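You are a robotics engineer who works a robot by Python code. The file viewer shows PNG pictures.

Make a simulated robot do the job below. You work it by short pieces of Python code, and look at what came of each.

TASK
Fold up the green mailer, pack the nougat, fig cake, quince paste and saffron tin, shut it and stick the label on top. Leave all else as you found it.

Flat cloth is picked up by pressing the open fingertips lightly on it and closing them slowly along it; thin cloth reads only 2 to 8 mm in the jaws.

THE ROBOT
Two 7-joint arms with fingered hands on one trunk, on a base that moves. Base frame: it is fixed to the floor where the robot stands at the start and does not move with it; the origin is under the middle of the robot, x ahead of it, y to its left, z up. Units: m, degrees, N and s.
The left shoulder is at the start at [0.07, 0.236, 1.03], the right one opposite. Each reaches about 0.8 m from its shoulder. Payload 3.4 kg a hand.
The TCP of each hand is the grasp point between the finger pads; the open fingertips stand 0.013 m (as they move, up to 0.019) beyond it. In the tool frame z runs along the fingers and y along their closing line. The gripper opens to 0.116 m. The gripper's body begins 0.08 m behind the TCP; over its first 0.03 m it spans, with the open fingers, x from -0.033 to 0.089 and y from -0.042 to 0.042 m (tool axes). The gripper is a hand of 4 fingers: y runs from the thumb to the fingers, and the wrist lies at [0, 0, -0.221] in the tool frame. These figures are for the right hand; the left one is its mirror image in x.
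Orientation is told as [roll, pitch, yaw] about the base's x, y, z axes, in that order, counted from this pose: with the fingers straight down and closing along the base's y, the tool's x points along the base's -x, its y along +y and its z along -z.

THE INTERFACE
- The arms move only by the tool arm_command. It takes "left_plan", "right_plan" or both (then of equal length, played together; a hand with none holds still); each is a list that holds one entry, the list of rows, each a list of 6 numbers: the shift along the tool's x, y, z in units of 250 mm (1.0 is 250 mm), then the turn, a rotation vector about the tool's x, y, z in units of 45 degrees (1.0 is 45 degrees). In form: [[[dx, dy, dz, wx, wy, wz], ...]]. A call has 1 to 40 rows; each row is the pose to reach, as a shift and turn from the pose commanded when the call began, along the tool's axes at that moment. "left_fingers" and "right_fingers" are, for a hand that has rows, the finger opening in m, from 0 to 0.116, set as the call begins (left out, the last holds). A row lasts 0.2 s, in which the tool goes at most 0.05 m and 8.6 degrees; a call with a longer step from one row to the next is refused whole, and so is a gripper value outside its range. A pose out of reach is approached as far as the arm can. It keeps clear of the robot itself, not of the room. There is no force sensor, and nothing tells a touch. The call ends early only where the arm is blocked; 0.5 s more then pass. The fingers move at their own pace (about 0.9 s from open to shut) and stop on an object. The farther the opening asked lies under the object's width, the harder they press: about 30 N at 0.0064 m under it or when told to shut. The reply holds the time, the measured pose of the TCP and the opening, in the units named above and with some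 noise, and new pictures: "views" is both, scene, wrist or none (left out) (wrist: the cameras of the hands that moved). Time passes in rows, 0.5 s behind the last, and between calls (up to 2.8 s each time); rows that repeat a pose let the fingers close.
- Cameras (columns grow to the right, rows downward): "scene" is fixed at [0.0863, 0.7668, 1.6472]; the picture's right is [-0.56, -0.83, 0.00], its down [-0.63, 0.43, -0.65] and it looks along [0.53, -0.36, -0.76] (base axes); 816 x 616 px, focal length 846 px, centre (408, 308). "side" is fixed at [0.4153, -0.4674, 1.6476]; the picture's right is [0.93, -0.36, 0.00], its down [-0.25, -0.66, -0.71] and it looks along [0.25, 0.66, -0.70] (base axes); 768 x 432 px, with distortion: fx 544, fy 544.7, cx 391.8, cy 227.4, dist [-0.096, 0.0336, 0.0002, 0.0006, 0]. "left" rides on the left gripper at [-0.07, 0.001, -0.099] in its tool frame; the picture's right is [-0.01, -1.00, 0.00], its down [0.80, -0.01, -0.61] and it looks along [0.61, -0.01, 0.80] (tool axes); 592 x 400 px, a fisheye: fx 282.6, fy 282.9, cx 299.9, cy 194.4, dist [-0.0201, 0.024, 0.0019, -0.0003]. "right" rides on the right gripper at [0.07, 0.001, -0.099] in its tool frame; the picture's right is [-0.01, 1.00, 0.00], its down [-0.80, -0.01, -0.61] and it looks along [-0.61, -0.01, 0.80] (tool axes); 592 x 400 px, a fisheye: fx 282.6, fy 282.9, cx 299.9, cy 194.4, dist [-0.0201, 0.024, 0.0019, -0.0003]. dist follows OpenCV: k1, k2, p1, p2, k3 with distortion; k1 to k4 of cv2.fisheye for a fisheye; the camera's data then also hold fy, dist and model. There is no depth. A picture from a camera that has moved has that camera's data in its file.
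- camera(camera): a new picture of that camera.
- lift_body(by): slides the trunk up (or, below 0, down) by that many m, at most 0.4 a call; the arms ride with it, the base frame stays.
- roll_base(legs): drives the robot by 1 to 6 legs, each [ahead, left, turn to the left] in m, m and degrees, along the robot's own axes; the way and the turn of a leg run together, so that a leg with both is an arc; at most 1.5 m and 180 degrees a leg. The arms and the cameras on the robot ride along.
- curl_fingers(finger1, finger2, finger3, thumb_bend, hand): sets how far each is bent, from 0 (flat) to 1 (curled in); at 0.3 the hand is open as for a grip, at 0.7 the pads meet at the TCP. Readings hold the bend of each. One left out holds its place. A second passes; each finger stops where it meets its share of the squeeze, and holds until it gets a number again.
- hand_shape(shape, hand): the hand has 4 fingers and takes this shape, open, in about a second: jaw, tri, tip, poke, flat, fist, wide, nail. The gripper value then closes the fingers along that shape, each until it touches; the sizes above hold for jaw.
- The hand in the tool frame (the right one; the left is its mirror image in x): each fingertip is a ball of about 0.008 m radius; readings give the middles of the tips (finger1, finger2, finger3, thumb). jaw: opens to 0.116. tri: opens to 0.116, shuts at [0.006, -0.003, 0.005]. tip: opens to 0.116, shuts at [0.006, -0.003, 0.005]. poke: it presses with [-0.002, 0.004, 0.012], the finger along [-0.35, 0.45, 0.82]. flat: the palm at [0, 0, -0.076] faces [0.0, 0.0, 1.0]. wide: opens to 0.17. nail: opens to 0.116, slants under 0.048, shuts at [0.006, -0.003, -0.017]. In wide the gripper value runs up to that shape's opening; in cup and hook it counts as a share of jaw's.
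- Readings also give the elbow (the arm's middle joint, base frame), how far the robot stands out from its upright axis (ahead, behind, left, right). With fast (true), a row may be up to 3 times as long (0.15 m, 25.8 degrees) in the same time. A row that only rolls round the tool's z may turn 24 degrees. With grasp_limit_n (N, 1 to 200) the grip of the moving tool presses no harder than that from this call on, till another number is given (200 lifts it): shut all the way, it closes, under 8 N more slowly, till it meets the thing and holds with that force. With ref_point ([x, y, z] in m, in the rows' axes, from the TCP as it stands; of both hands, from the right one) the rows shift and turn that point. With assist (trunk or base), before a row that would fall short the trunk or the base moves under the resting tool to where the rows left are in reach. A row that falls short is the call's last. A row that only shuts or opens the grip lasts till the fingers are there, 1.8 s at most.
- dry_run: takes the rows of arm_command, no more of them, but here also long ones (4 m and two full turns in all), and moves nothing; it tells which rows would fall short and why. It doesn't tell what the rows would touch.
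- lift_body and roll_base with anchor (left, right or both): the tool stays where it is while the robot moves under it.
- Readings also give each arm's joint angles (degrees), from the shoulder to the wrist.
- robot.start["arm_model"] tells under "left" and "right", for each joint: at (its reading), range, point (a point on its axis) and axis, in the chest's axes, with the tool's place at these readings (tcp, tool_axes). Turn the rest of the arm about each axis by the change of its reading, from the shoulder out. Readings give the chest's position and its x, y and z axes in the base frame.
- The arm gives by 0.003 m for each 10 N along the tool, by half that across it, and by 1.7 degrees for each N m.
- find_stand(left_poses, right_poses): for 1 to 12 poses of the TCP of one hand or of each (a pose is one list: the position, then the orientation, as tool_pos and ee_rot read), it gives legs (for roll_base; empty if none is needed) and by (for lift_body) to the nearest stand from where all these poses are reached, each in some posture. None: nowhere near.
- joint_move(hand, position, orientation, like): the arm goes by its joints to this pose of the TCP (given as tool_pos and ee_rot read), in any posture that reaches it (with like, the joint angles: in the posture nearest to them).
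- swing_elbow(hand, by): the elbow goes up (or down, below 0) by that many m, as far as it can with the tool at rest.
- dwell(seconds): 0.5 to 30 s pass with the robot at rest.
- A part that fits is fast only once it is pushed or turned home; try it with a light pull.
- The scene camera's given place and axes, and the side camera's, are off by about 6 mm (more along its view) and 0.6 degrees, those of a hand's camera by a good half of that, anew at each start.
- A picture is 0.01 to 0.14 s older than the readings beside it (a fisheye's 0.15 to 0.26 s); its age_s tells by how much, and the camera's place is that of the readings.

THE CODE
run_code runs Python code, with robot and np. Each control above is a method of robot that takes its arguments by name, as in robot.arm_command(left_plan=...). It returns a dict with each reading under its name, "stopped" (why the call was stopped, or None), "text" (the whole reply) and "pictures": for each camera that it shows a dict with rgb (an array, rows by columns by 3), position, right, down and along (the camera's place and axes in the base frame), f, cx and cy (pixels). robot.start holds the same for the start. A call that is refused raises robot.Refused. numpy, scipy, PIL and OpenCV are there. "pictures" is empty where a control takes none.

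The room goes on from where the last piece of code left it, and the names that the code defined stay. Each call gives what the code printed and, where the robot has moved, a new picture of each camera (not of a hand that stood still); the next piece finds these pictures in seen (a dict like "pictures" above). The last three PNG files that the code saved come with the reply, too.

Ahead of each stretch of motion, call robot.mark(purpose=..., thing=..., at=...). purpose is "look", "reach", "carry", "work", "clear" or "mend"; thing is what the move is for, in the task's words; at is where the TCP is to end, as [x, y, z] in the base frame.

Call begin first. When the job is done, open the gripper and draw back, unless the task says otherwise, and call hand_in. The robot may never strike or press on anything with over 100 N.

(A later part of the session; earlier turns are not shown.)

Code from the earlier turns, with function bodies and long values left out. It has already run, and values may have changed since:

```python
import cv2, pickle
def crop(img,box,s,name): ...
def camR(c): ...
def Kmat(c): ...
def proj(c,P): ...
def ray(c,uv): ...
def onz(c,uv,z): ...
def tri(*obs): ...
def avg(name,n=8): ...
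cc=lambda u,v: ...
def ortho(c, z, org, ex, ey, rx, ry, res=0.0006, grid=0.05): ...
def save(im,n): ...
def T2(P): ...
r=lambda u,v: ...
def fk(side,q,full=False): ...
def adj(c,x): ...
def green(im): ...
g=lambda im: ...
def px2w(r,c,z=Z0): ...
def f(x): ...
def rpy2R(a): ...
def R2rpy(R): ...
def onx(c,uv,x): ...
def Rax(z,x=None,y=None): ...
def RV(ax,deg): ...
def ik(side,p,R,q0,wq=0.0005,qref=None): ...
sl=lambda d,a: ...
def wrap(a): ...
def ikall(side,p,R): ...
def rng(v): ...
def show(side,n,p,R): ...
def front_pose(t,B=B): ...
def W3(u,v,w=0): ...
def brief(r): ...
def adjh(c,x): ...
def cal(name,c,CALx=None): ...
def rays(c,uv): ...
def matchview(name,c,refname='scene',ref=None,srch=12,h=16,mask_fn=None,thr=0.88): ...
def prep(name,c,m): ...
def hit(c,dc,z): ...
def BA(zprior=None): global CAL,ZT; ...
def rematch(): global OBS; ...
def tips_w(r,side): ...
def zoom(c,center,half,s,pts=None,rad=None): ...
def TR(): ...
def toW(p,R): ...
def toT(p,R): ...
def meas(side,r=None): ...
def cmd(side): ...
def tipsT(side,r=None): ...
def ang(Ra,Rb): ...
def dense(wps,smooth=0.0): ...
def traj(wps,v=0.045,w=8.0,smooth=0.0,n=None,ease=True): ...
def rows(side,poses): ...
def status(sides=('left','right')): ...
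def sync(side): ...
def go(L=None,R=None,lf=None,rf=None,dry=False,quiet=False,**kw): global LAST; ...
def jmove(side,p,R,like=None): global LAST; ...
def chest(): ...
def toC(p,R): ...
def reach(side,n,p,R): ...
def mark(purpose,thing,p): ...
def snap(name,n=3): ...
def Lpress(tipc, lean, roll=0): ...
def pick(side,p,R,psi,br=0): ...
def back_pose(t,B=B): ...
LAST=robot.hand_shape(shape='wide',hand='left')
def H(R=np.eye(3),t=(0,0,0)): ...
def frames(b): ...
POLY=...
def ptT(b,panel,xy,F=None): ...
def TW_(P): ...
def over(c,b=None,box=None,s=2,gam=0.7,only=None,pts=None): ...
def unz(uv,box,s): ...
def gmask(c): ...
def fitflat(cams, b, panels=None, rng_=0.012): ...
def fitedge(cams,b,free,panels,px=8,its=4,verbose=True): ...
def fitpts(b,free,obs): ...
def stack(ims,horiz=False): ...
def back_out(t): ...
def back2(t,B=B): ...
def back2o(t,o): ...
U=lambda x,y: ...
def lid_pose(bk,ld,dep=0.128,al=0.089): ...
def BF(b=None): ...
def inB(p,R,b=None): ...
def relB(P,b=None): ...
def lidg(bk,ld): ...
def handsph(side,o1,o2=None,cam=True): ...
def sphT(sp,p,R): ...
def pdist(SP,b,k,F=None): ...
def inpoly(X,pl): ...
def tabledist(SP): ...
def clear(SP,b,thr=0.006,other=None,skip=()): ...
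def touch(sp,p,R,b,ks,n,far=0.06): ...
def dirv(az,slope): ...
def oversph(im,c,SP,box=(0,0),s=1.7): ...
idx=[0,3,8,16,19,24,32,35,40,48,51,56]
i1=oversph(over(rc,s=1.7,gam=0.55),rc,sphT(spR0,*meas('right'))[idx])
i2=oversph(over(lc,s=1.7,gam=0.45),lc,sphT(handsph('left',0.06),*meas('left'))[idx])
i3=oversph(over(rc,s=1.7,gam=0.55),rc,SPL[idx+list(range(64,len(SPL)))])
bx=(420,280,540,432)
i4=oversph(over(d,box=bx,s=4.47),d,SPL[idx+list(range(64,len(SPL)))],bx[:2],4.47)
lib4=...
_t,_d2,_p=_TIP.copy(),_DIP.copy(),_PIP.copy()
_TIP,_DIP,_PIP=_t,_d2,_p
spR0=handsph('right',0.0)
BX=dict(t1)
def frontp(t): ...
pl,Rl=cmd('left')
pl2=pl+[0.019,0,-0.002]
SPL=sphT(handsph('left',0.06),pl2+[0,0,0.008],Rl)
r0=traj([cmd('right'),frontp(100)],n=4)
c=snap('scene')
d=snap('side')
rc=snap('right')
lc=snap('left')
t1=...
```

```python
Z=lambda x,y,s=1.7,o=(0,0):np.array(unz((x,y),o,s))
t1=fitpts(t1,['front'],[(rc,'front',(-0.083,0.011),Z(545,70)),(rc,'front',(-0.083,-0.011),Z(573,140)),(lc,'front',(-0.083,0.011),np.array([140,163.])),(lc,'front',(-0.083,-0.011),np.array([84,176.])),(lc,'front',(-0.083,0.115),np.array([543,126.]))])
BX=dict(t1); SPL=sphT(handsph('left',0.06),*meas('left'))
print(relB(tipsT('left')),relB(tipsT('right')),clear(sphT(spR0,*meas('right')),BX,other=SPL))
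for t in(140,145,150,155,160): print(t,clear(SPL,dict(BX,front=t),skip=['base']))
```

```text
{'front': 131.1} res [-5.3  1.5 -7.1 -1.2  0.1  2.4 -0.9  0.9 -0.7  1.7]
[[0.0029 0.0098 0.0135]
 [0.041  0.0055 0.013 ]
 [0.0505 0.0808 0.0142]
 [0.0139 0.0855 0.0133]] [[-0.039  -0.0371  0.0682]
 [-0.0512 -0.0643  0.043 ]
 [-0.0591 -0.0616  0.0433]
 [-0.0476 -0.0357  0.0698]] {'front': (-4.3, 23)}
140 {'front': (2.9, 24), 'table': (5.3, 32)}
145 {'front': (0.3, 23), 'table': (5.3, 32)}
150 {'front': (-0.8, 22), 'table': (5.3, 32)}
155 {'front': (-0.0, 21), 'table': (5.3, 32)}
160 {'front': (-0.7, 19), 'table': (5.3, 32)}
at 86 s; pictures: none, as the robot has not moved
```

```python
go(R=traj([cmd('right')]+[frontp(t) for t in range(140,153,2)],v=0.008,w=5,smooth=0.003))
c=snap('scene'); d=snap('side'); rc=snap('right'); lc=snap('left')
t1=fitedge([c,d],dict(BX,front=148),['back','u','v','yaw'],['tuck','wL','ebL','wR','ebR','iR','sR','iL','sL','lid'],px=6,its=4)
print(LAST['right_fingertips'])
save(stack([over(rc,t1,s=1.7,gam=0.55,only=['front','efR','efL','base','sR']),over(lc,t1,s=1.7,gam=0.5,only=['front','efR','efL','base'])]),'a.png')
```

```text
L at [-0.0731 -0.1293  0.0179] err mm [-1.3 -1.8  8.4] deg [-0.1  0.   0.1] w 0.0608 q [57, 14, -77, 88, 58, -93, -21]
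R at [-0.1139 -0.2354  0.0567] err mm [-0.7 -0.8  1.6] deg [-0.5  0.3  0.2] w 0.0 q [4, 31, -14, 118, 66, -88, 37]
{'back': 64.4, 'u': -0.0884, 'v': -0.1776, 'yaw': 8.5} n 158 mad px 0.27
[[0.0187, 0.006, 0.0045], [-0.019, -0.0053, -0.001], [-0.0188, -0.011, 0.0066], [0.019, -0.0027, 0.0026]]
at 88 s; pictures: scene, right, side, a.png
```

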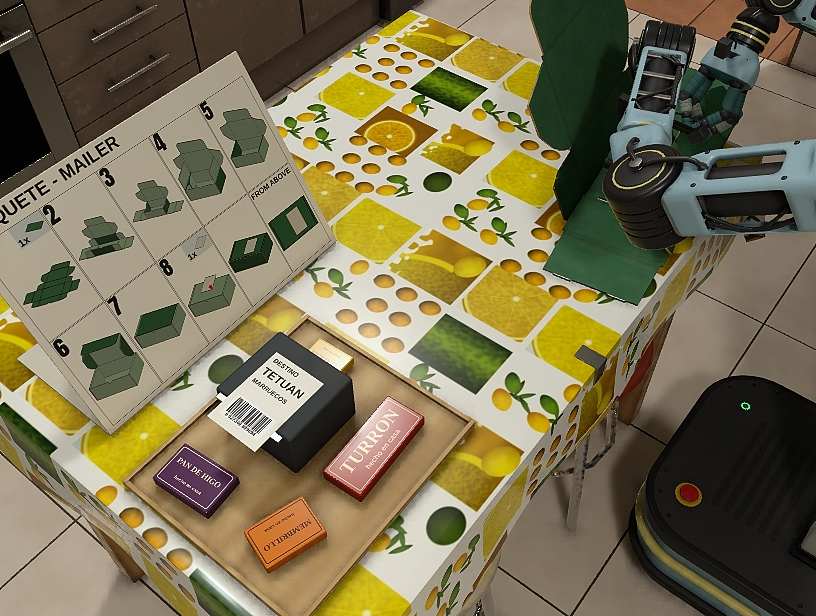

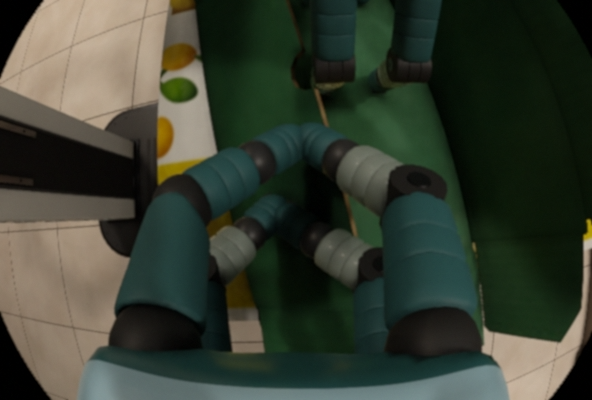

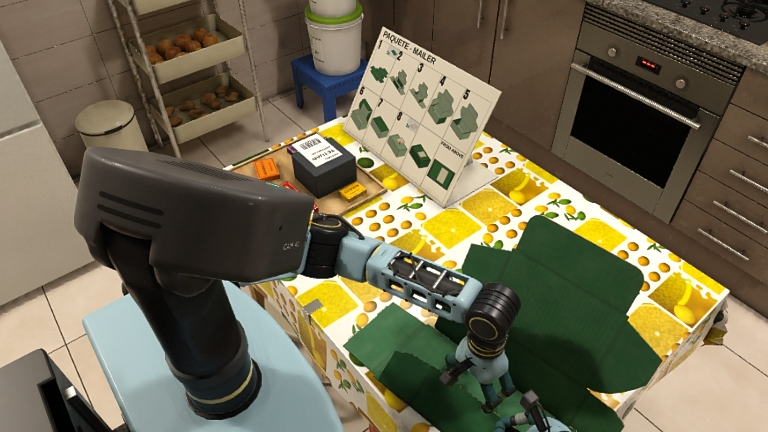

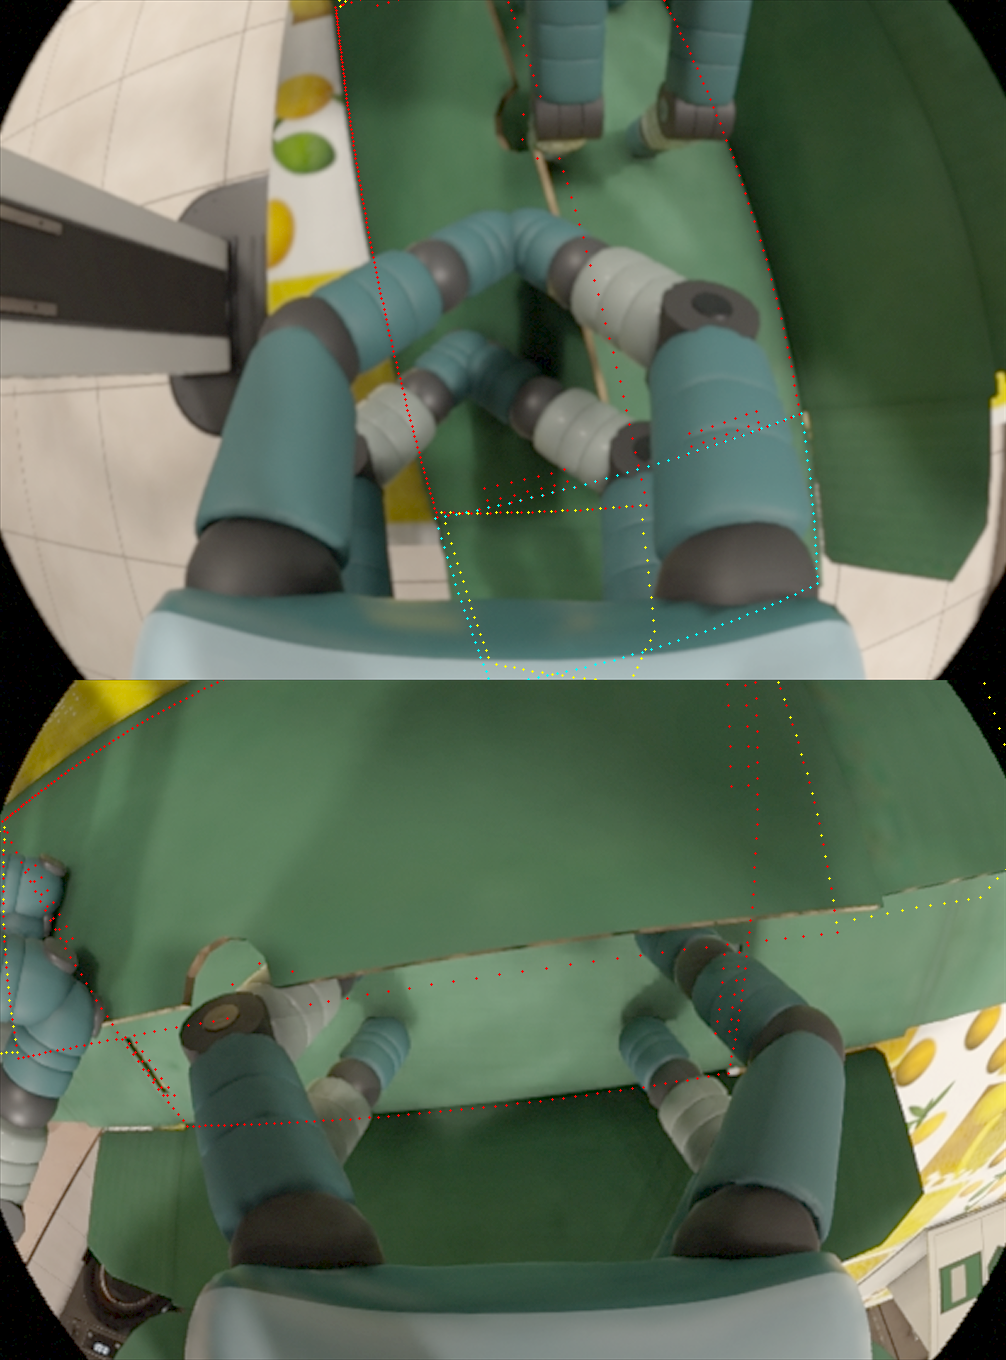

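```python
t1=fitpts(t1,['front'],[(lc,'front',(-0.083,0.011),Z(270,985-680)),(lc,'front',(-0.083,-0.011),Z(190,1003-680)),(lc,'front',(-0.083,0.115),Z(882,906-680))])
BX=dict(t1)
LAST=robot.dwell(seconds=8.0)
def frontq(t):
    az=np.interp(t,[60,90,125,160],[36,32,22,8]); slp=np.interp(t,[60,90,125,160],[12,20,42,52]); rr=np.interp(t,[60,100,125,160],[0.06,0.062,0.070,0.070])
    b=dict(BX,front=t); F=frames(b)['front']; R=RV([0,0,1],BX['yaw']*np.interp(t,[60,135],[0,0.7]))@Rax(dirv(az,slp),x=[0,0,1])
    p=(F@[-rr,np.interp(t,[60,125],[-0.085,-0.055]),0,1])[:3]
    return touch(spR0,p,R,b,['front','efR'],F[:3,2]),R
ret=traj([cmd('right')]+[frontq(t) for t in range(132,59,-4)],v=0.025,w=7,smooth=0.004)
go(R=ret,dry=True)
mark('clear','green mailer',ret[-1][0]); go(R=ret)
c=snap('scene'); d=snap('side'); rc=snap('right'); lc=snap('left')
t1=fitedge([c,d],dict(BX,front=78),['back','u','v','yaw'],['tuck','wL','ebL','wR','ebR','iR','sR','iL','sL','lid'],px=6,its=4)
save(stack([over(rc,t1,s=1.7,gam=0.55,only=['front','efR','efL','base','sR']),over(d,t1,(320,300,560,432),4,gam=0.6)]),'a.png')
```

```text
{'front': 138.0} res [-0.4 11.  -5.3 10.1 -1.1  8.6]
every row is in reach
right fingertips at the last pose, as now bent (base frame): [[0.652, -0.257, 0.806], [0.637, -0.266, 0.77], [0.634, -0.258, 0.769], [0.643, -0.256, 0.806]]
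L at [-0.0736 -0.1292  0.0179] err mm [-1.8 -1.7  8.4] deg [-0.2  0.   0.1] w 0.0594 q [57, 14, -77, 88, 58, -93, -21]
R at [-0.2065 -0.2814  0.0382] err mm [-0.1 -0.1  0. ] deg [ 0.2  0.  -0.2] w 0.0 q [-48, 7, 16, 122, 100, -62, -8]
{'back': 64.2, 'u': -0.0891, 'v': -0.1775, 'yaw': 8.4} n 182 mad px 0.29
at 98 s; pictures: scene, right, side, a.png
```

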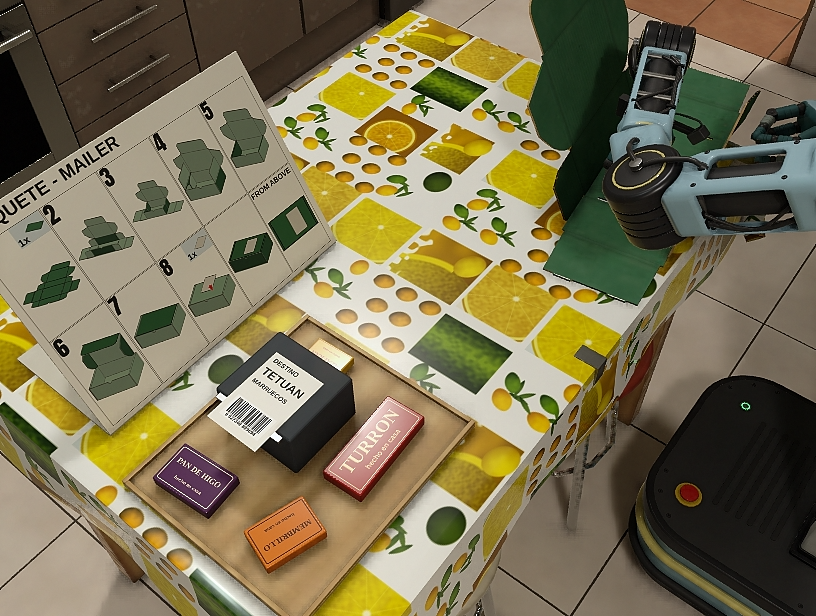

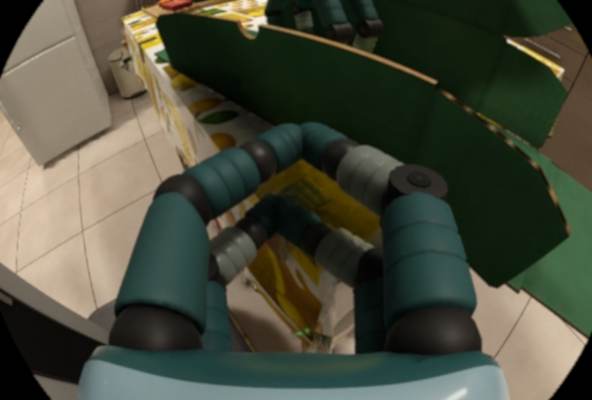

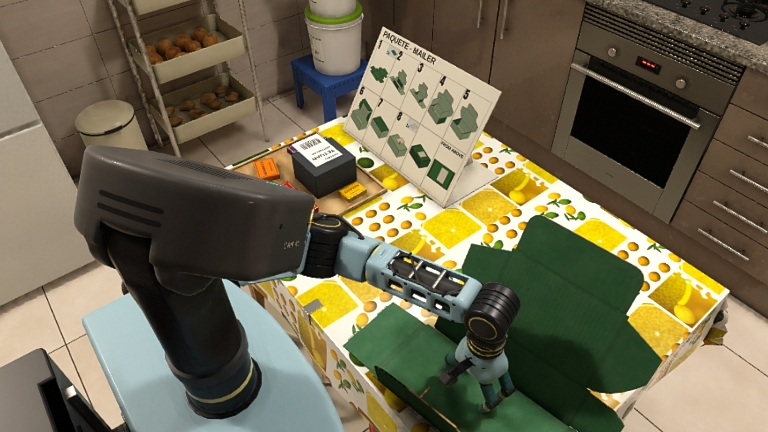

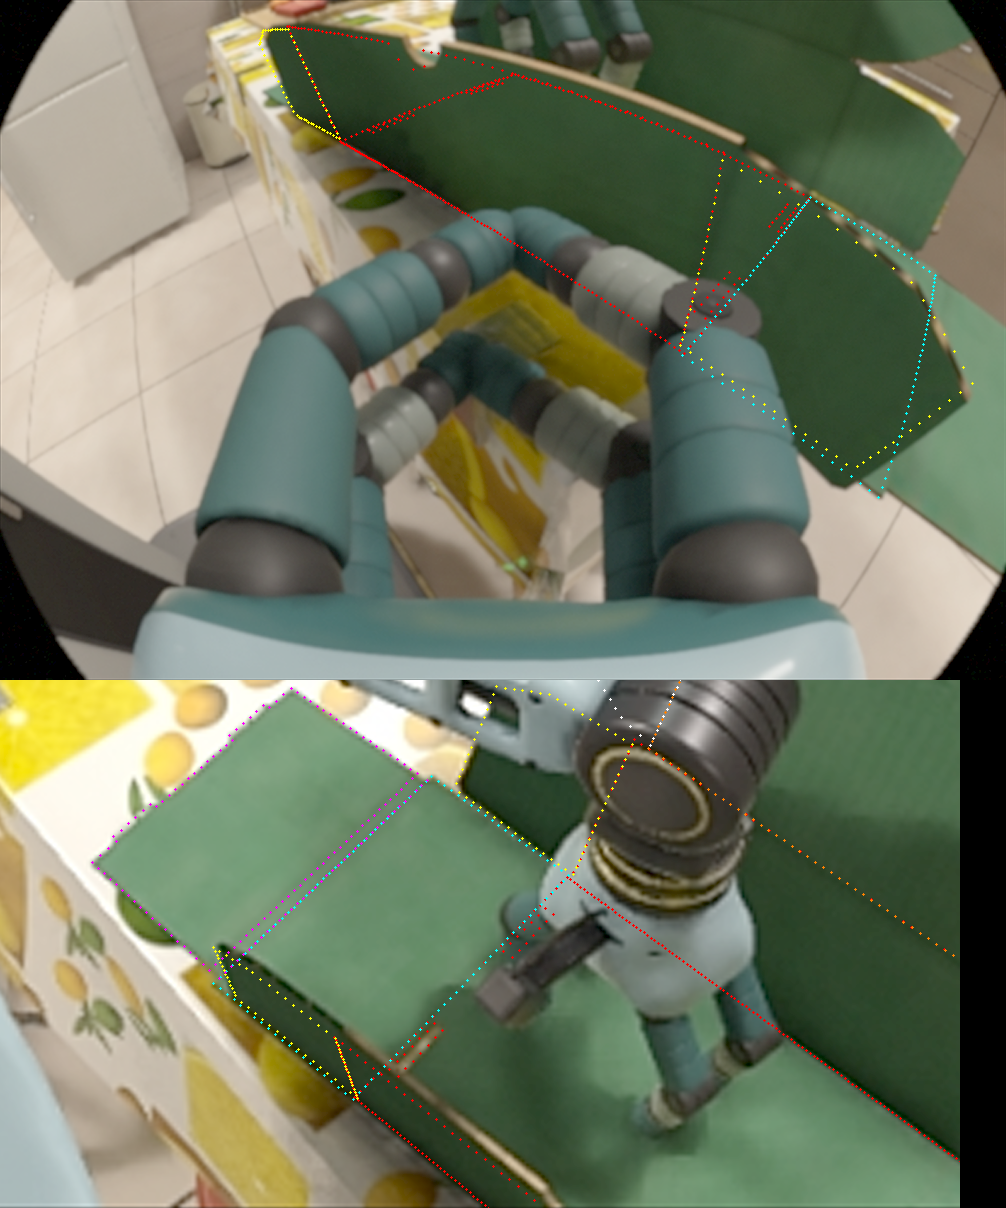

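```python
t2=fitpts(t1,['front','efR','u','yaw'],[(rc,'front',(-0.083,0.011),Z(407,37)),(rc,'front',(-0.083,-0.011),Z(443,45)),(rc,'front',(-0.083,-0.115),Z(745,139)),(rc,'efR',(-0.065,-0.073),Z(968,398)),(rc,'efR',(-0.004,-0.072),Z(842,486)),
 (d,'front',(-0.083,0.115),Z(347,1026-680,4,(320,300))),(d,'front',(-0.083,0.011),Z(548,1190-680,4,(320,300))),(d,'efL',(-0.065,0.073),Z(222,945-680,4,(320,300))),(d,'iL',(-0.0705,0.0815),Z(95,861-680,4,(320,300))),(d,'iL',(0.0705,0.0815),Z(291,689-680,4,(320,300)))])
save(stack([over(lc,t2,s=1.7,gam=0.5),over(c,t2,(600,30,816,200),4.6,gam=0.6)]),'a.png')
```

```text
{'front': 81.3, 'efR': -9.9, 'u': -0.0863, 'yaw': 9.0} res [-0.2 -0.6  0.4 -1.2 -0.4  1.2  0.1  0.3  0.1 -0.3  0.   0.3  0.3 -0.6  0.1 -1.  -0.5  0.8 -0.3 -0.2]
at 98 s; pictures: a.png
```

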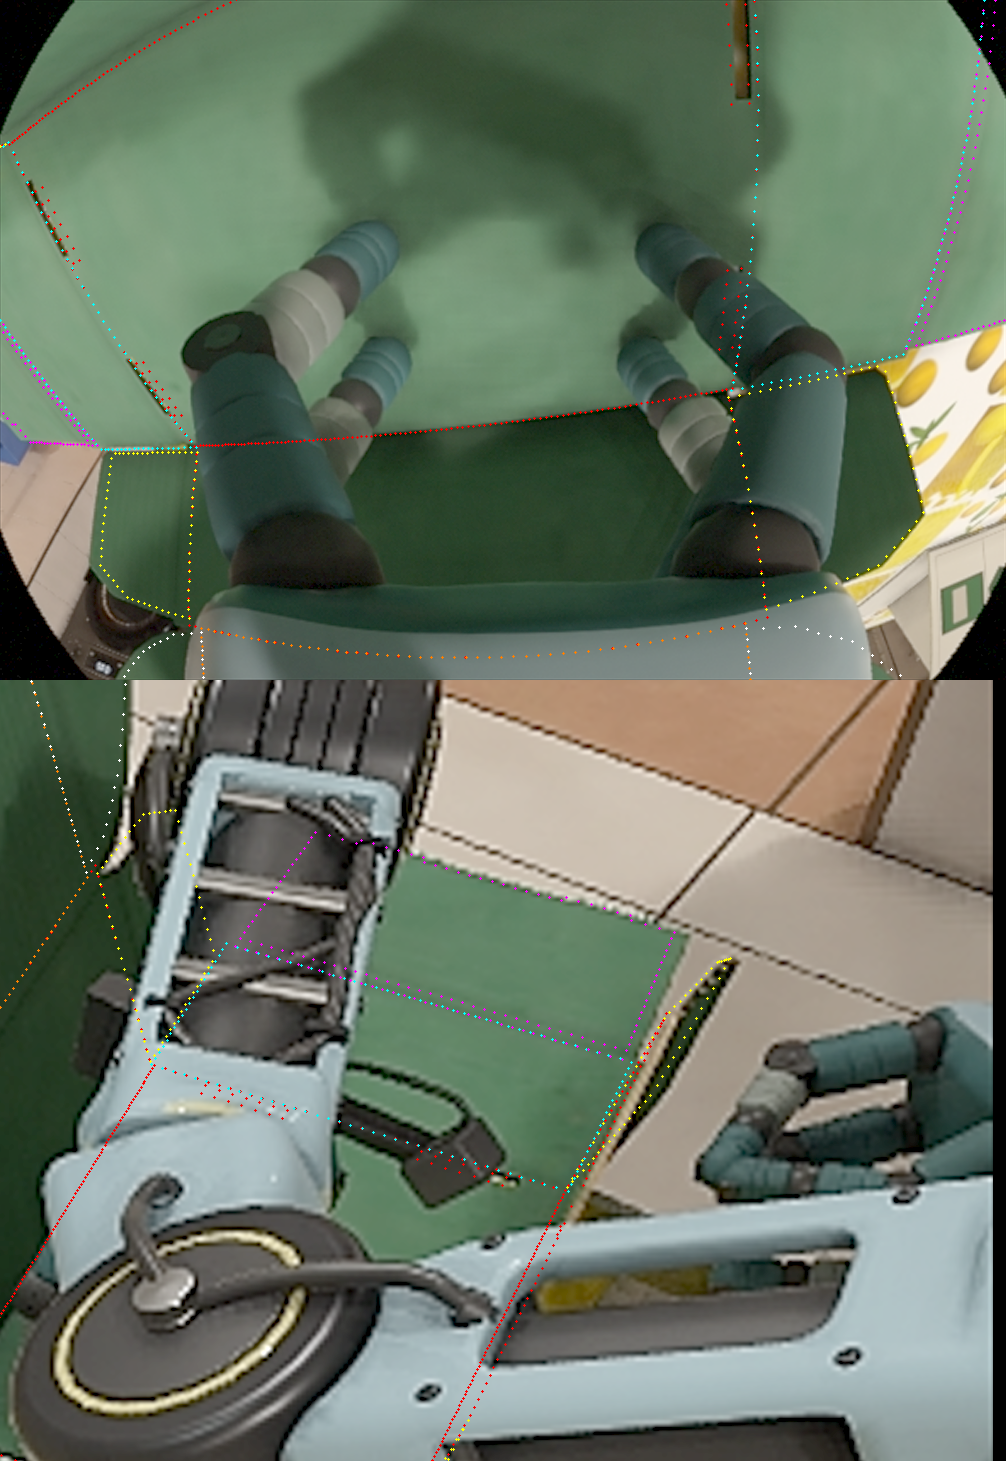

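```python
lib5='''
from scipy.optimize import minimize
CL=dict(front=.23,back=.23,lid=.214,tuck=.206,efL=.078,efR=.078,ebL=.078,ebR=.078,sL=.155,sR=.155,tL=.148,tR=.148,iL=.148,iR=.148,wL=.14,wR=.14)
def _area(pl):
    x,y=np.array(pl).T; c=x*np.roll(y,-1)-np.roll(x,-1)*y; A=c.sum()/2
    return abs(A),np.array([((x+np.roll(x,-1))*c).sum(),((y+np.roll(y,-1))*c).sum()])/(6*A)
AREA={k:_area(POLY[k]) for k in POLY}
def edgepts(k,step=0.012):
    pl=np.array(POLY[k]); P=np.vstack([np.linspace(p,q,max(2,int(np.linalg.norm(p-q)/step)+1))[:-1] for p,q in zip(pl,np.roll(pl,-1,0))]); return P
EP={k:edgepts(k) for k in POLY}
class Sim:
    def __init__(s,b,free,rest=None,mx=None,panels=None,pairs=(),floor=(),lim=None):
        s.b=dict(b); s.free=free; s.rest={k:b[k] for k in free}; s.rest.update(rest or {}); s.mx={k:0 for k in free}; s.mx.update(mx or {})
        s.panels=panels or free; s.pairs=pairs; s.floor=floor; s.lim=lim or {}
    def E(s,x,SP,info=False):
        b=dict(s.b,**dict(zip(s.free,x))); F=frames(b); e=0; out={}
        for k,a in zip(s.free,x):
            My=1.1*CL[k]; y=max(10,0.42*s.mx[k]); d=abs(a-s.rest[k]); e+=np.radians(My*(d*d/(2*y) if d<y else d-y/2+0.0005*(d-y)**2))
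            e+=0.002*max(0,a-s.lim.get(k,136))**2
        for k in AREA: e+=7.5*AREA[k][0]*(F[k][2,:2]@AREA[k][1]+F[k][2,3])
        for k in s.panels:
            d,X=pdist(SP,b,k,F); p=np.minimum(d,0); e+=2000*(p*p).sum()
            if info and d.min()<0: i=int(d.argmin()); out[k]=(i,round(-4000*p.sum(),1),(X[i,:2]*1000).round().astype(int).tolist())
        for k in s.floor:
            z=ptT(b,k,EP[k],F)[:,2]-0.002; p=np.minimum(z[np.abs(EP[k][:,1])>0.02],0).min(); e+=2000*p*p
        for k1,k2 in s.pairs:
            P=ptT(b,k1,EP[k1][np.abs(EP[k1][:,1])>0.01],F); d,X=pdist(np.c_[P,np.full(len(P),0.001)],b,k2,F); p=min(d.min(),0); e+=2000*p*p
            if info and p<0: out[k1+'/'+k2]=round(-4000*p,1)
        return out if info else e
    def step(s,SP):
        x0=np.array([s.b[k] for k in s.free])
        for it in range(12):
            r=minimize(lambda x:s.E(x,SP)*1000,x0,method='L-BFGS-B',bounds=[(a-1.5,a+1.5) for a in x0],options=dict(eps=1e-3,maxiter=12))
            dlt=np.abs(r.x-x0).max(); x0=r.x
            if dlt<1.4: break
        for k,a in zip(s.free,x0):
            s.b[k]=a; s.mx[k]=max(s.mx[k],a); y=max(10,0.42*s.mx[k]); s.rest[k]=np.clip(s.rest[k],a-y,a+y)
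        return s.E(x0,SP,True)
    def run(s,sp,wps,every=5,ds=0.003,other=None,skip=None):
        ps=traj(wps,v=ds,w=1.5,ease=False)
        for i,(p,R) in enumerate(ps):
            SP=sphT(sp(i/(len(ps)-1)) if callable(sp) else sp,p,R); o=s.step(SP)
            if i%every==0 or i==len(ps)-1: print(i,(relB(p)*1000).round().astype(int),{k:int(round(s.b[k])) for k in s.free},o,clear(SP,s.b,0.003,other,skip=list(s.panels)) or '')
'''
open('lib5.py','w').write(lib5); exec(lib5)
BX=dict(t2,u=-0.0875,yaw=8.7,front=82,efR=-8); SPL=sphT(handsph('left',0.06),*meas('left'))
sp7=handsph('right',0.07)
def earH(u,v,w,az=0,slope=15): return inB([u,v,w],Rax(dirv(az,slope),x=[0,0,1]))
w1=[earH(-0.062,-0.178,0.042),earH(-0.04,-0.172,0.042),earH(-0.015,-0.158,0.042),earH(0.0,-0.13,0.042),earH(0.002,-0.105,0.042),earH(-0.004,-0.085,0.042)]
sim=Sim(BX,['front','efR'],mx={'front':137},floor=['efR'],panels=['front','efR']); sim.run(sp7,w1,every=4,other=SPL)
```

```text
0 [ -59 -177   42] {'front': 82, 'efR': -8} {} 
4 [ -48 -174   42] {'front': 89, 'efR': -5} {'efR': (32, np.float64(0.6), [-58, -50])} 
8 [ -37 -170   42] {'front': 92, 'efR': 5} {'efR': (48, np.float64(1.6), [-21, -55])} 
12 [ -27 -164   42] {'front': 95, 'efR': 16} {'efR': (48, np.float64(1.8), [-22, -49])} 
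16 [ -16 -159   42] {'front': 94, 'efR': 35} {'efR': (32, np.float64(2.6), [-59, -36])} 
20 [ -10 -149   42] {'front': 92, 'efR': 56} {'efR': (32, np.float64(2.8), [-59, -31])} 
24 [  -5 -139   42] {'front': 88, 'efR': 80} {'efR': (32, np.float64(2.7), [-57, -33])} 
28 [   0 -128   42] {'front': 79, 'efR': 97} {'efR': (32, np.float64(2.0), [-51, -43])} 
32 [   1 -116   42] {'front': 75, 'efR': 110} {'efR': (32, np.float64(1.8), [-47, -48])} 
36 [   2 -105   42] {'front': 73, 'efR': 121} {'efR': (32, np.float64(1.6), [-45, -54])} 
40 [ -1 -93  42] {'front': 73, 'efR': 132} {'efR': (32, np.float64(1.7), [-46, -56])} 
43 [ -4 -85  42] {'front': 65, 'efR': 138} {'efR': (48, np.float64(12.6), [-7, -46])}
at 98 s; pictures: none, as the robot has not moved
```

```python
b2s=dict(BX,efR=80,front=81)
w2=[earH(0.083,-0.178,0.044),earH(0.05,-0.174,0.044),earH(0.028,-0.166,0.044),earH(0.012,-0.152,0.044),earH(0.002,-0.13,0.044),earH(0.0,-0.108,0.044),earH(0.0,-0.088,0.044)]
sim=Sim(b2s,['front','efR','back','ebR'],rest={'back':74},mx={'front':137,'efR':135,'back':138},floor=['efR','ebR'],panels=['front','efR','back','ebR']); sim.run(sp7,w2,every=4,other=SPL)
for w in(w1[0],w2[0],w2[-1]): reach('right','',*w)
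```

```text
0 [  80 -178   44] {'front': 81, 'efR': 80, 'back': 64, 'ebR': 0} {} 
4 [  68 -176   44] {'front': 81, 'efR': 80, 'back': 67, 'ebR': 1} {'ebR': (0, np.float64(0.1), [69, -51])} 
8 [  57 -175   44] {'front': 81, 'efR': 80, 'back': 75, 'ebR': 3} {'ebR': (0, np.float64(0.5), [64, -50])} 
12 [  45 -172   44] {'front': 81, 'efR': 80, 'back': 83, 'ebR': 5} {'ebR': (0, np.float64(0.9), [61, -47])} 
16 [  34 -168   44] {'front': 81, 'efR': 80, 'back': 92, 'ebR': 8} {'ebR': (0, np.float64(1.5), [60, -43])} 
20 [  24 -163   44] {'front': 81, 'efR': 80, 'back': 95, 'ebR': 19} {'ebR': (0, np.float64(2.1), [61, -37])} 
24 [  15 -155   44] {'front': 81, 'efR': 80, 'back': 93, 'ebR': 41} {'ebR': (0, np.float64(2.7), [61, -33])} 
28 [   9 -145   44] {'front': 81, 'efR': 80, 'back': 92, 'ebR': 64} {'ebR': (0, np.float64(2.9), [61, -29])} 
32 [   4 -135   44] {'front': 81, 'efR': 89, 'back': 65, 'ebR': 89} {'efR': (32, np.float64(0.3), [-53, -47]), 'ebR': (0, np.float64(1.7), [42, -52])} 
36 [   1 -123   44] {'front': 79, 'efR': 103, 'back': 61, 'ebR': 100} {'efR': (32, np.float64(0.8), [-52, -45]), 'ebR': (0, np.float64(1.5), [37, -56])} 
40 [   0 -112   44] {'front': 75, 'efR': 116, 'back': 59, 'ebR': 111} {'efR': (32, np.float64(1.1), [-50, -49]), 'ebR': (0, np.float64(1.4), [34, -60])} 
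44 [   0 -100   44] {'front': 73, 'efR': 126, 'back': 63, 'ebR': 122} {'efR': (32, np.float64(1.3), [-47, -55]), 'ebR': (16, np.float64(2.0), [5, -42])} 
48 [  0 -88  44] {'front': 74, 'efR': 136, 'back': 62, 'ebR': 134} {'efR': (48, np.float64(1.7), [-13, -46]), 'ebR': (16, np.float64(1.8), [5, -48])} 
r  d=0.50 b0: -144..-144 21..99 | b1: -144..-144 21..129 ('best', [111, 1, 67, 63, -113, 73, -7, 78, 137, 34])
r  d=0.60  
r  d=0.50 b0: -141..-135 0..93 132..132 | b1: -141..-135 51..132 ('best', [60, 0, 26, 43, -42, 73, 128, -80, -13, 35])
at 98 s; pictures: none, as the robot has not moved
```

```python
pr,Rr=cmd('right'); print(relB(pr),(RV([0,0,1],-BX['yaw'])@Rr)[:,2])
w1=[(pr,Rr),earH(-0.125,-0.135,0.04,48,13),earH(-0.105,-0.16,0.04,50,13),earH(-0.08,-0.165,0.04,45,14),earH(-0.055,-0.155,0.04,30,15),earH(-0.04,-0.135,0.04,15,15),earH(-0.038,-0.112,0.04,8,15),earH(-0.044,-0.093,0.04,5,15)]
sim=Sim(BX,['front','efR'],mx={'front':137},floor=['efR'],panels=['front','efR']); sim.run(spR0,w1,every=6,other=SPL)
w2=[earH(0.079,-0.19,0.044,22),earH(0.05,-0.184,0.044,17),earH(0.028,-0.172,0.044,12),earH(0.012,-0.155,0.044,8),earH(0.002,-0.132,0.044,4),earH(0.0,-0.108,0.044,0),earH(0.0,-0.088,0.044,0)]
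sim=Sim(b2s,['front','efR','back','ebR'],rest={'back':74},mx={'front':137,'efR':135,'back':138},floor=['efR','ebR'],panels=['front','efR','back','ebR']); sim.run(sp7,w2,every=6,other=SPL)
wm=[w1[-1],earH(-0.035,-0.15,0.042,8),earH(-0.01,-0.205,0.044,14),earH(0.06,-0.222,0.044,22),earH(0.082,-0.208,0.044,22),w2[0]]
for p,R in traj(wm,v=0.02,smooth=0.008): print(relB(p).round(3),clear(sphT(sp7,p,R),b2s,0.006))
go(R=traj(w1,v=0.03)+traj(wm)+traj(w2,v=0.03),dry=True)
```

```text
[-0.1332 -0.0845  0.0382] [ 0.688   0.6953 -0.2079]
0 [-133  -87   38] {'front': 82, 'efR': -8} {} 
6 [-130 -105   39] {'front': 82, 'efR': -8} {} 
12 [-127 -123   40] {'front': 82, 'efR': -8} {} 
18 [-122 -139   40] {'front': 82, 'efR': -8} {} 
24 [-110 -153   40] {'front': 82, 'efR': -8} {'efR': (6, np.float64(0.0), [-66, -73])} 
30 [ -96 -162   40] {'front': 92, 'efR': -4} {'efR': (0, np.float64(0.8), [-56, -46])} 
36 [ -79 -164   40] {'front': 101, 'efR': 7} {'efR': (0, np.float64(1.8), [-57, -46])} 
42 [ -64 -158   40] {'front': 93, 'efR': 37} {'efR': (0, np.float64(2.1), [-57, -43])} 
48 [ -51 -150   40] {'front': 92, 'efR': 58} {'efR': (0, np.float64(2.0), [-57, -42])} 
54 [ -42 -138   40] {'front': 86, 'efR': 82} {'efR': (32, np.float64(2.3), [-54, -37])} 
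60 [ -39 -122   40] {'front': 77, 'efR': 104} {'efR': (32, np.float64(1.9), [-47, -46])} 
66 [ -40 -104   40] {'front': 73, 'efR': 122} {'efR': (32, np.float64(1.7), [-44, -51])} 
70 [-44 -93  40] {'front': 68, 'efR': 136} {'front': (55, np.float64(0.1), [-27, -121]), 'efR': (51, np.float64(5.1), [-15, -25])} 
0 [  76 -189   44] {'front': 81, 'efR': 80, 'back': 64, 'ebR': 0} {} 
6 [  59 -186   44] {'front': 81, 'efR': 80, 'back': 71, 'ebR': 2} {'ebR': (0, np.float64(0.3), [65, -75])} 
12 [  42 -180   44] {'front': 81, 'efR': 80, 'back': 82, 'ebR': 6} {'ebR': (0, np.float64(0.8), [61, -66])} 
18 [  27 -171   44] {'front': 81, 'efR': 80, 'back': 90, 'ebR': 14} {'ebR': (0, np.float64(1.5), [60, -55])} 
24 [  15 -158   44] {'front': 81, 'efR': 80, 'back': 94, 'ebR': 30} {'ebR': (0, np.float64(2.2), [61, -42])} 
30 [   7 -143   44] {'front': 81, 'efR': 85, 'back': 92, 'ebR': 61} {'efR': (32, np.float64(0.1), [-53, -51]), 'ebR': (0, np.float64(2.7), [61, -32])} 
36 [   2 -126   44] {'front': 79, 'efR': 102, 'back': 63, 'ebR': 95} {'efR': (32, np.float64(0.7), [-52, -45]), 'ebR': (0, np.float64(1.6), [39, -55])} 
42 [   0 -109   44] {'front': 75, 'efR': 118, 'back': 58, 'ebR': 113} {'efR': (32, np.float64(1.2), [-49, -50]), 'ebR': (0, np.float64(1.4), [34, -62])} 
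48 [  0 -91  44] {'front': 73, 'efR': 133, 'back': 47, 'ebR': 124} {'efR': (32, np.float64(1.5), [-48, -59]), 'ebR': (17, np.float64(2.1), [-3, -44])} 
49 [  0 -88  44] {'front': 74, 'efR': 136, 'back': 46, 'ebR': 126} {'efR': (48, np.float64(1.7), [-13, -46]), 'ebR': (17, np.float64(2.2), [-4, -45])} 
[-0.043 -0.102  0.04 ] {'front': (-8.0, 32), 'efR': (1.3, 37)}
[-0.04  -0.121  0.041] {'front': (-8.0, 34), 'efR': (-7.8, 34)}
[-0.036 -0.14   0.042] {'front': (3.3, 32), 'efR': (-0.8, 32)}
[-0.031 -0.158  0.042] {}
[-0.023 -0.175  0.043] {}
[-0.015 -0.193  0.044] {}
[-0.003 -0.206  0.044] {}
[ 0.016 -0.211  0.044] {}
[ 0.034 -0.216  0.044] {}
[ 0.053 -0.22   0.044] {}
[ 0.071 -0.215  0.044] {}
[ 0.08  -0.199  0.044] {}
[ 0.079 -0.19   0.044] {}
every row is in reach
right fingertips at the last pose, as now bent (base frame): [[0.765, -0.195, 0.811], [0.763, -0.213, 0.776], [0.754, -0.21, 0.774], [0.758, -0.201, 0.812]]
at 98 s; pictures: scene, side
```

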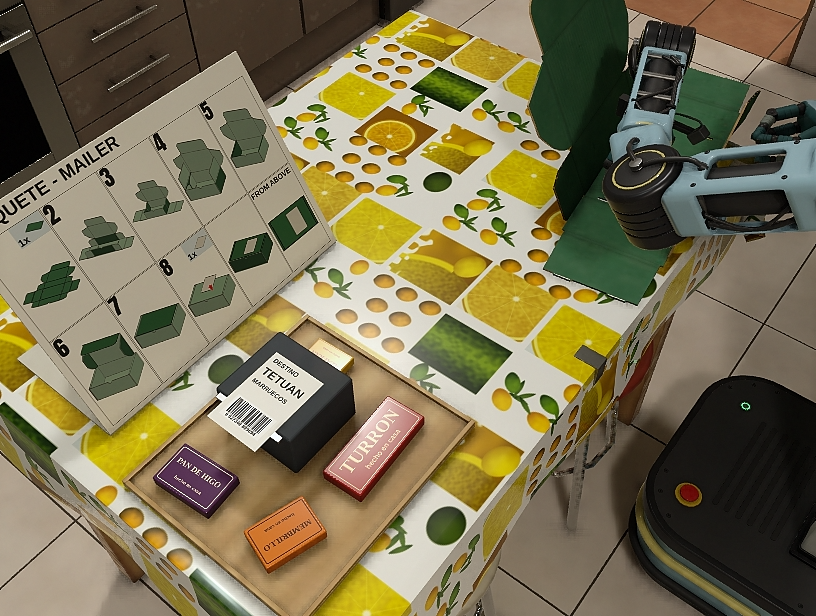

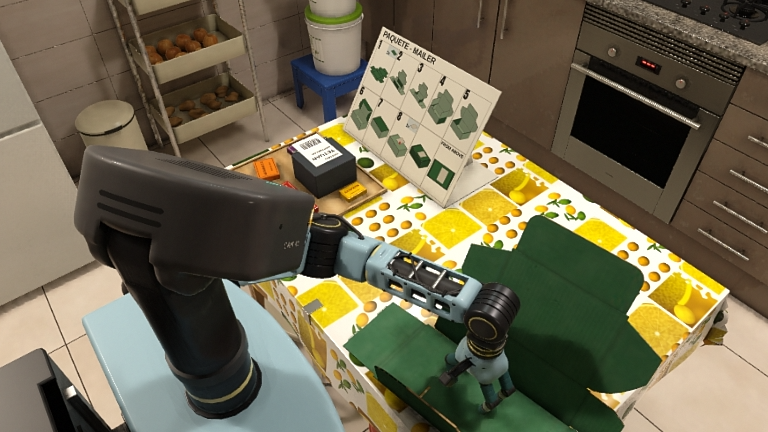

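```python
w1[-1]=earH(-0.041,-0.095,0.04,5,15)
mark('work','green mailer',w1[-1][0])
go(R=traj(w1,v=0.02,w=6,smooth=0.005))
c=snap('scene'); d=snap('side'); rc=snap('right'); lc=snap('left')
t1=fitedge([c,d],dict(BX,front=72,efR=130),['back','u','v','yaw'],['tuck','wL','ebL','wR','ebR','iR','sR','iL','sL','lid'],px=6,its=4)
save(stack([over(rc,t1,s=1.7,gam=0.5,only=['front','efR','ebR','base','sR']),over(lc,t1,(0,0,300,300),2,gam=0.5,only=['front','efR','ebR','base','sR'])]),'a.png')
```

```text
L at [-0.0713 -0.1271  0.0185] err mm [0.6 0.4 9. ] deg [-0.5 -0.1  0.2] w 0.063 q [57, 14, -76, 88, 58, -92, -21]
R at [-0.1145 -0.283   0.0407] err mm [-0.8 -5.4  0.7] deg [-0.4 -0.1 -1.2] w 0.0 q [0, 29, -4, 88, 104, -90, -3]
{'back': 59.6, 'u': -0.0903, 'v': -0.1707, 'yaw': 11.3} n 54 mad px 0.90
at 101 s; pictures: scene, right, left, side, a.png
```

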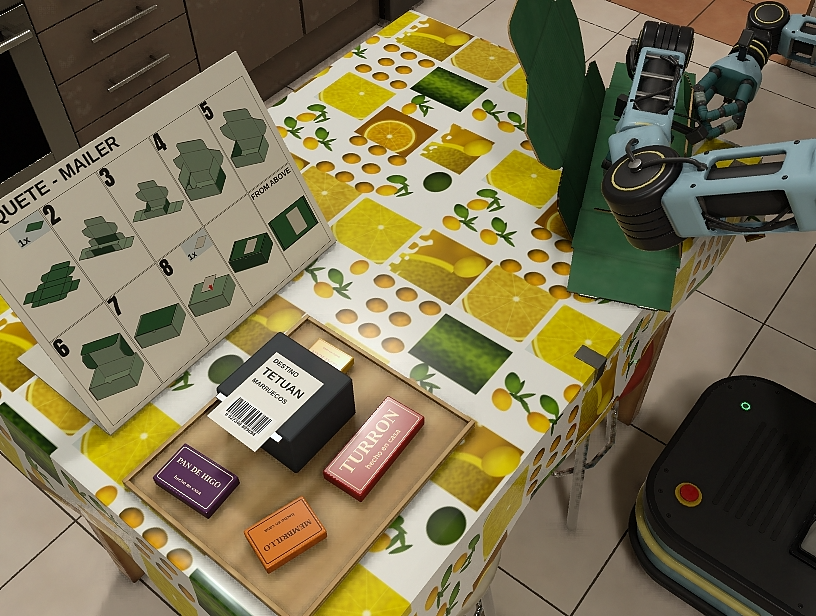

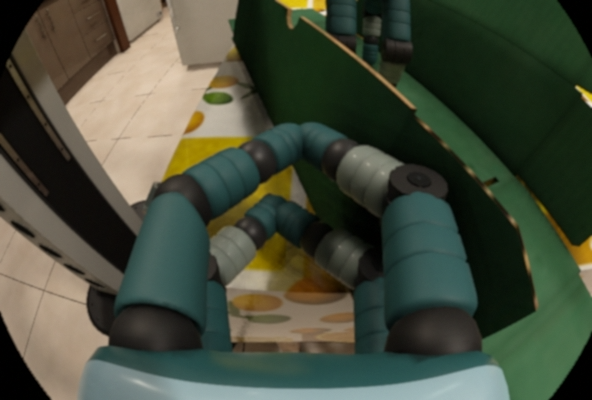

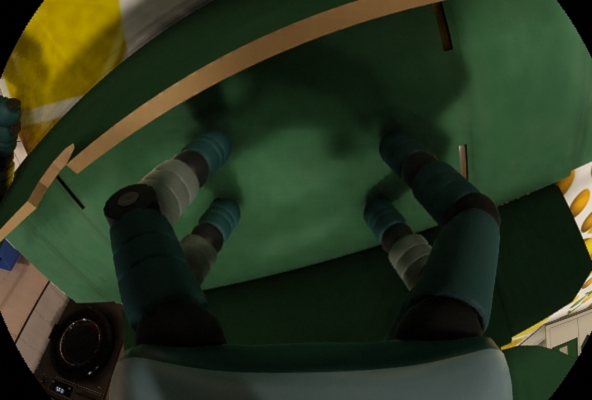

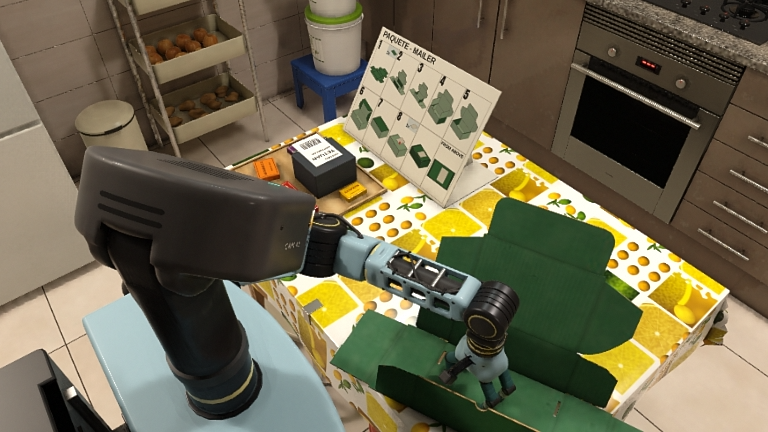

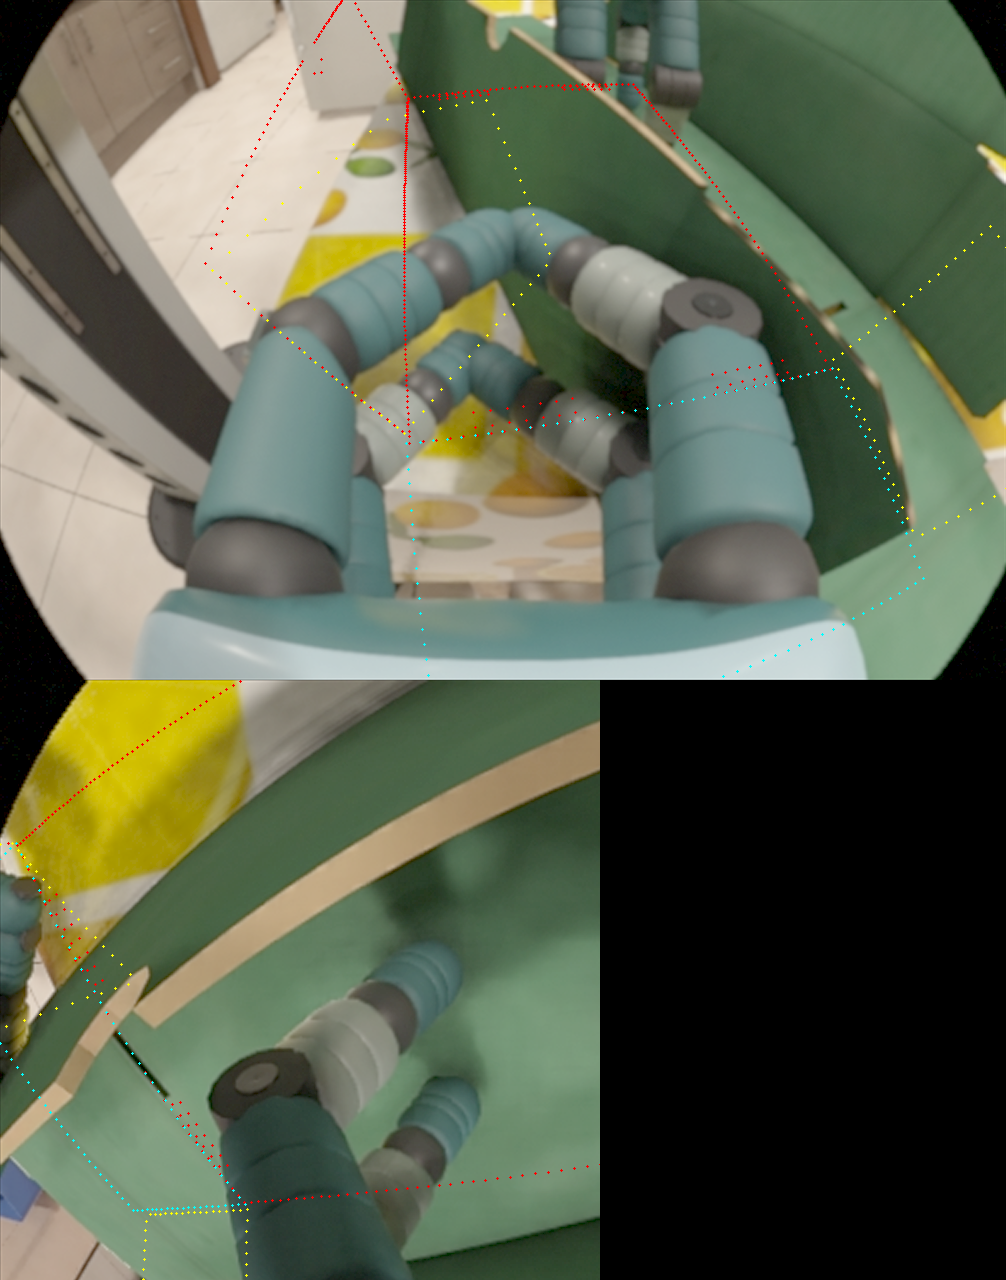

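```python
c=snap('scene',5); d=snap('side',5); rc=snap('right',5); lc=snap('left',5)
t1=fitedge([c,d],dict(BX,front=105,efR=10,yaw=25,u=-0.063,v=-0.17),['back','u','v','yaw'],['tuck','wL','ebL','wR','ebR','iR','sR','iL','sL','lid'],px=12,its=6)
t1=fitpts(t1,['front','efR'],[(rc,'front',(-0.083,-0.011),Z(513,31)),(rc,'front',(-0.083,-0.115),Z(705,186)),(rc,'efR',(-0.065,-0.073),Z(910,529)),(rc,'efR',(-0.078,-0.047),Z(875,383)),(d,'efL',(-0.065,0.073),np.array([378.,365]))])
save(stack([over(rc,t1,s=1.7,gam=0.5),over(d,t1,(310,190,660,432),2.9,gam=0.6)]),'a.png')
print(LAST['right_fingertips'],relB(tipsT('left'),t1),clear(sphT(spR0,*meas('right')),t1))
```

```text
{'back': 62.9, 'u': -0.0684, 'v': -0.1574, 'yaw': 22.2} n 211 mad px 0.49
{'front': 105.6, 'efR': 16.7} res [ 1.4  0.  -0.7  5.7 -3.6 -4.4 -2.4  2.7  0.5 -1.6]
[[0.0187, 0.006, 0.0045], [-0.0184, -0.0047, -0.0001], [-0.0188, -0.011, 0.0066], [0.019, -0.0027, 0.0026]] [[-0.025   0.0009  0.0138]
 [ 0.0093 -0.0174  0.0151]
 [ 0.0419  0.0569  0.0133]
 [ 0.0075  0.0738  0.0131]] {'front': (0.2, 19), 'efR': (-2.7, 24)}
at 101 s; pictures: a.png
```

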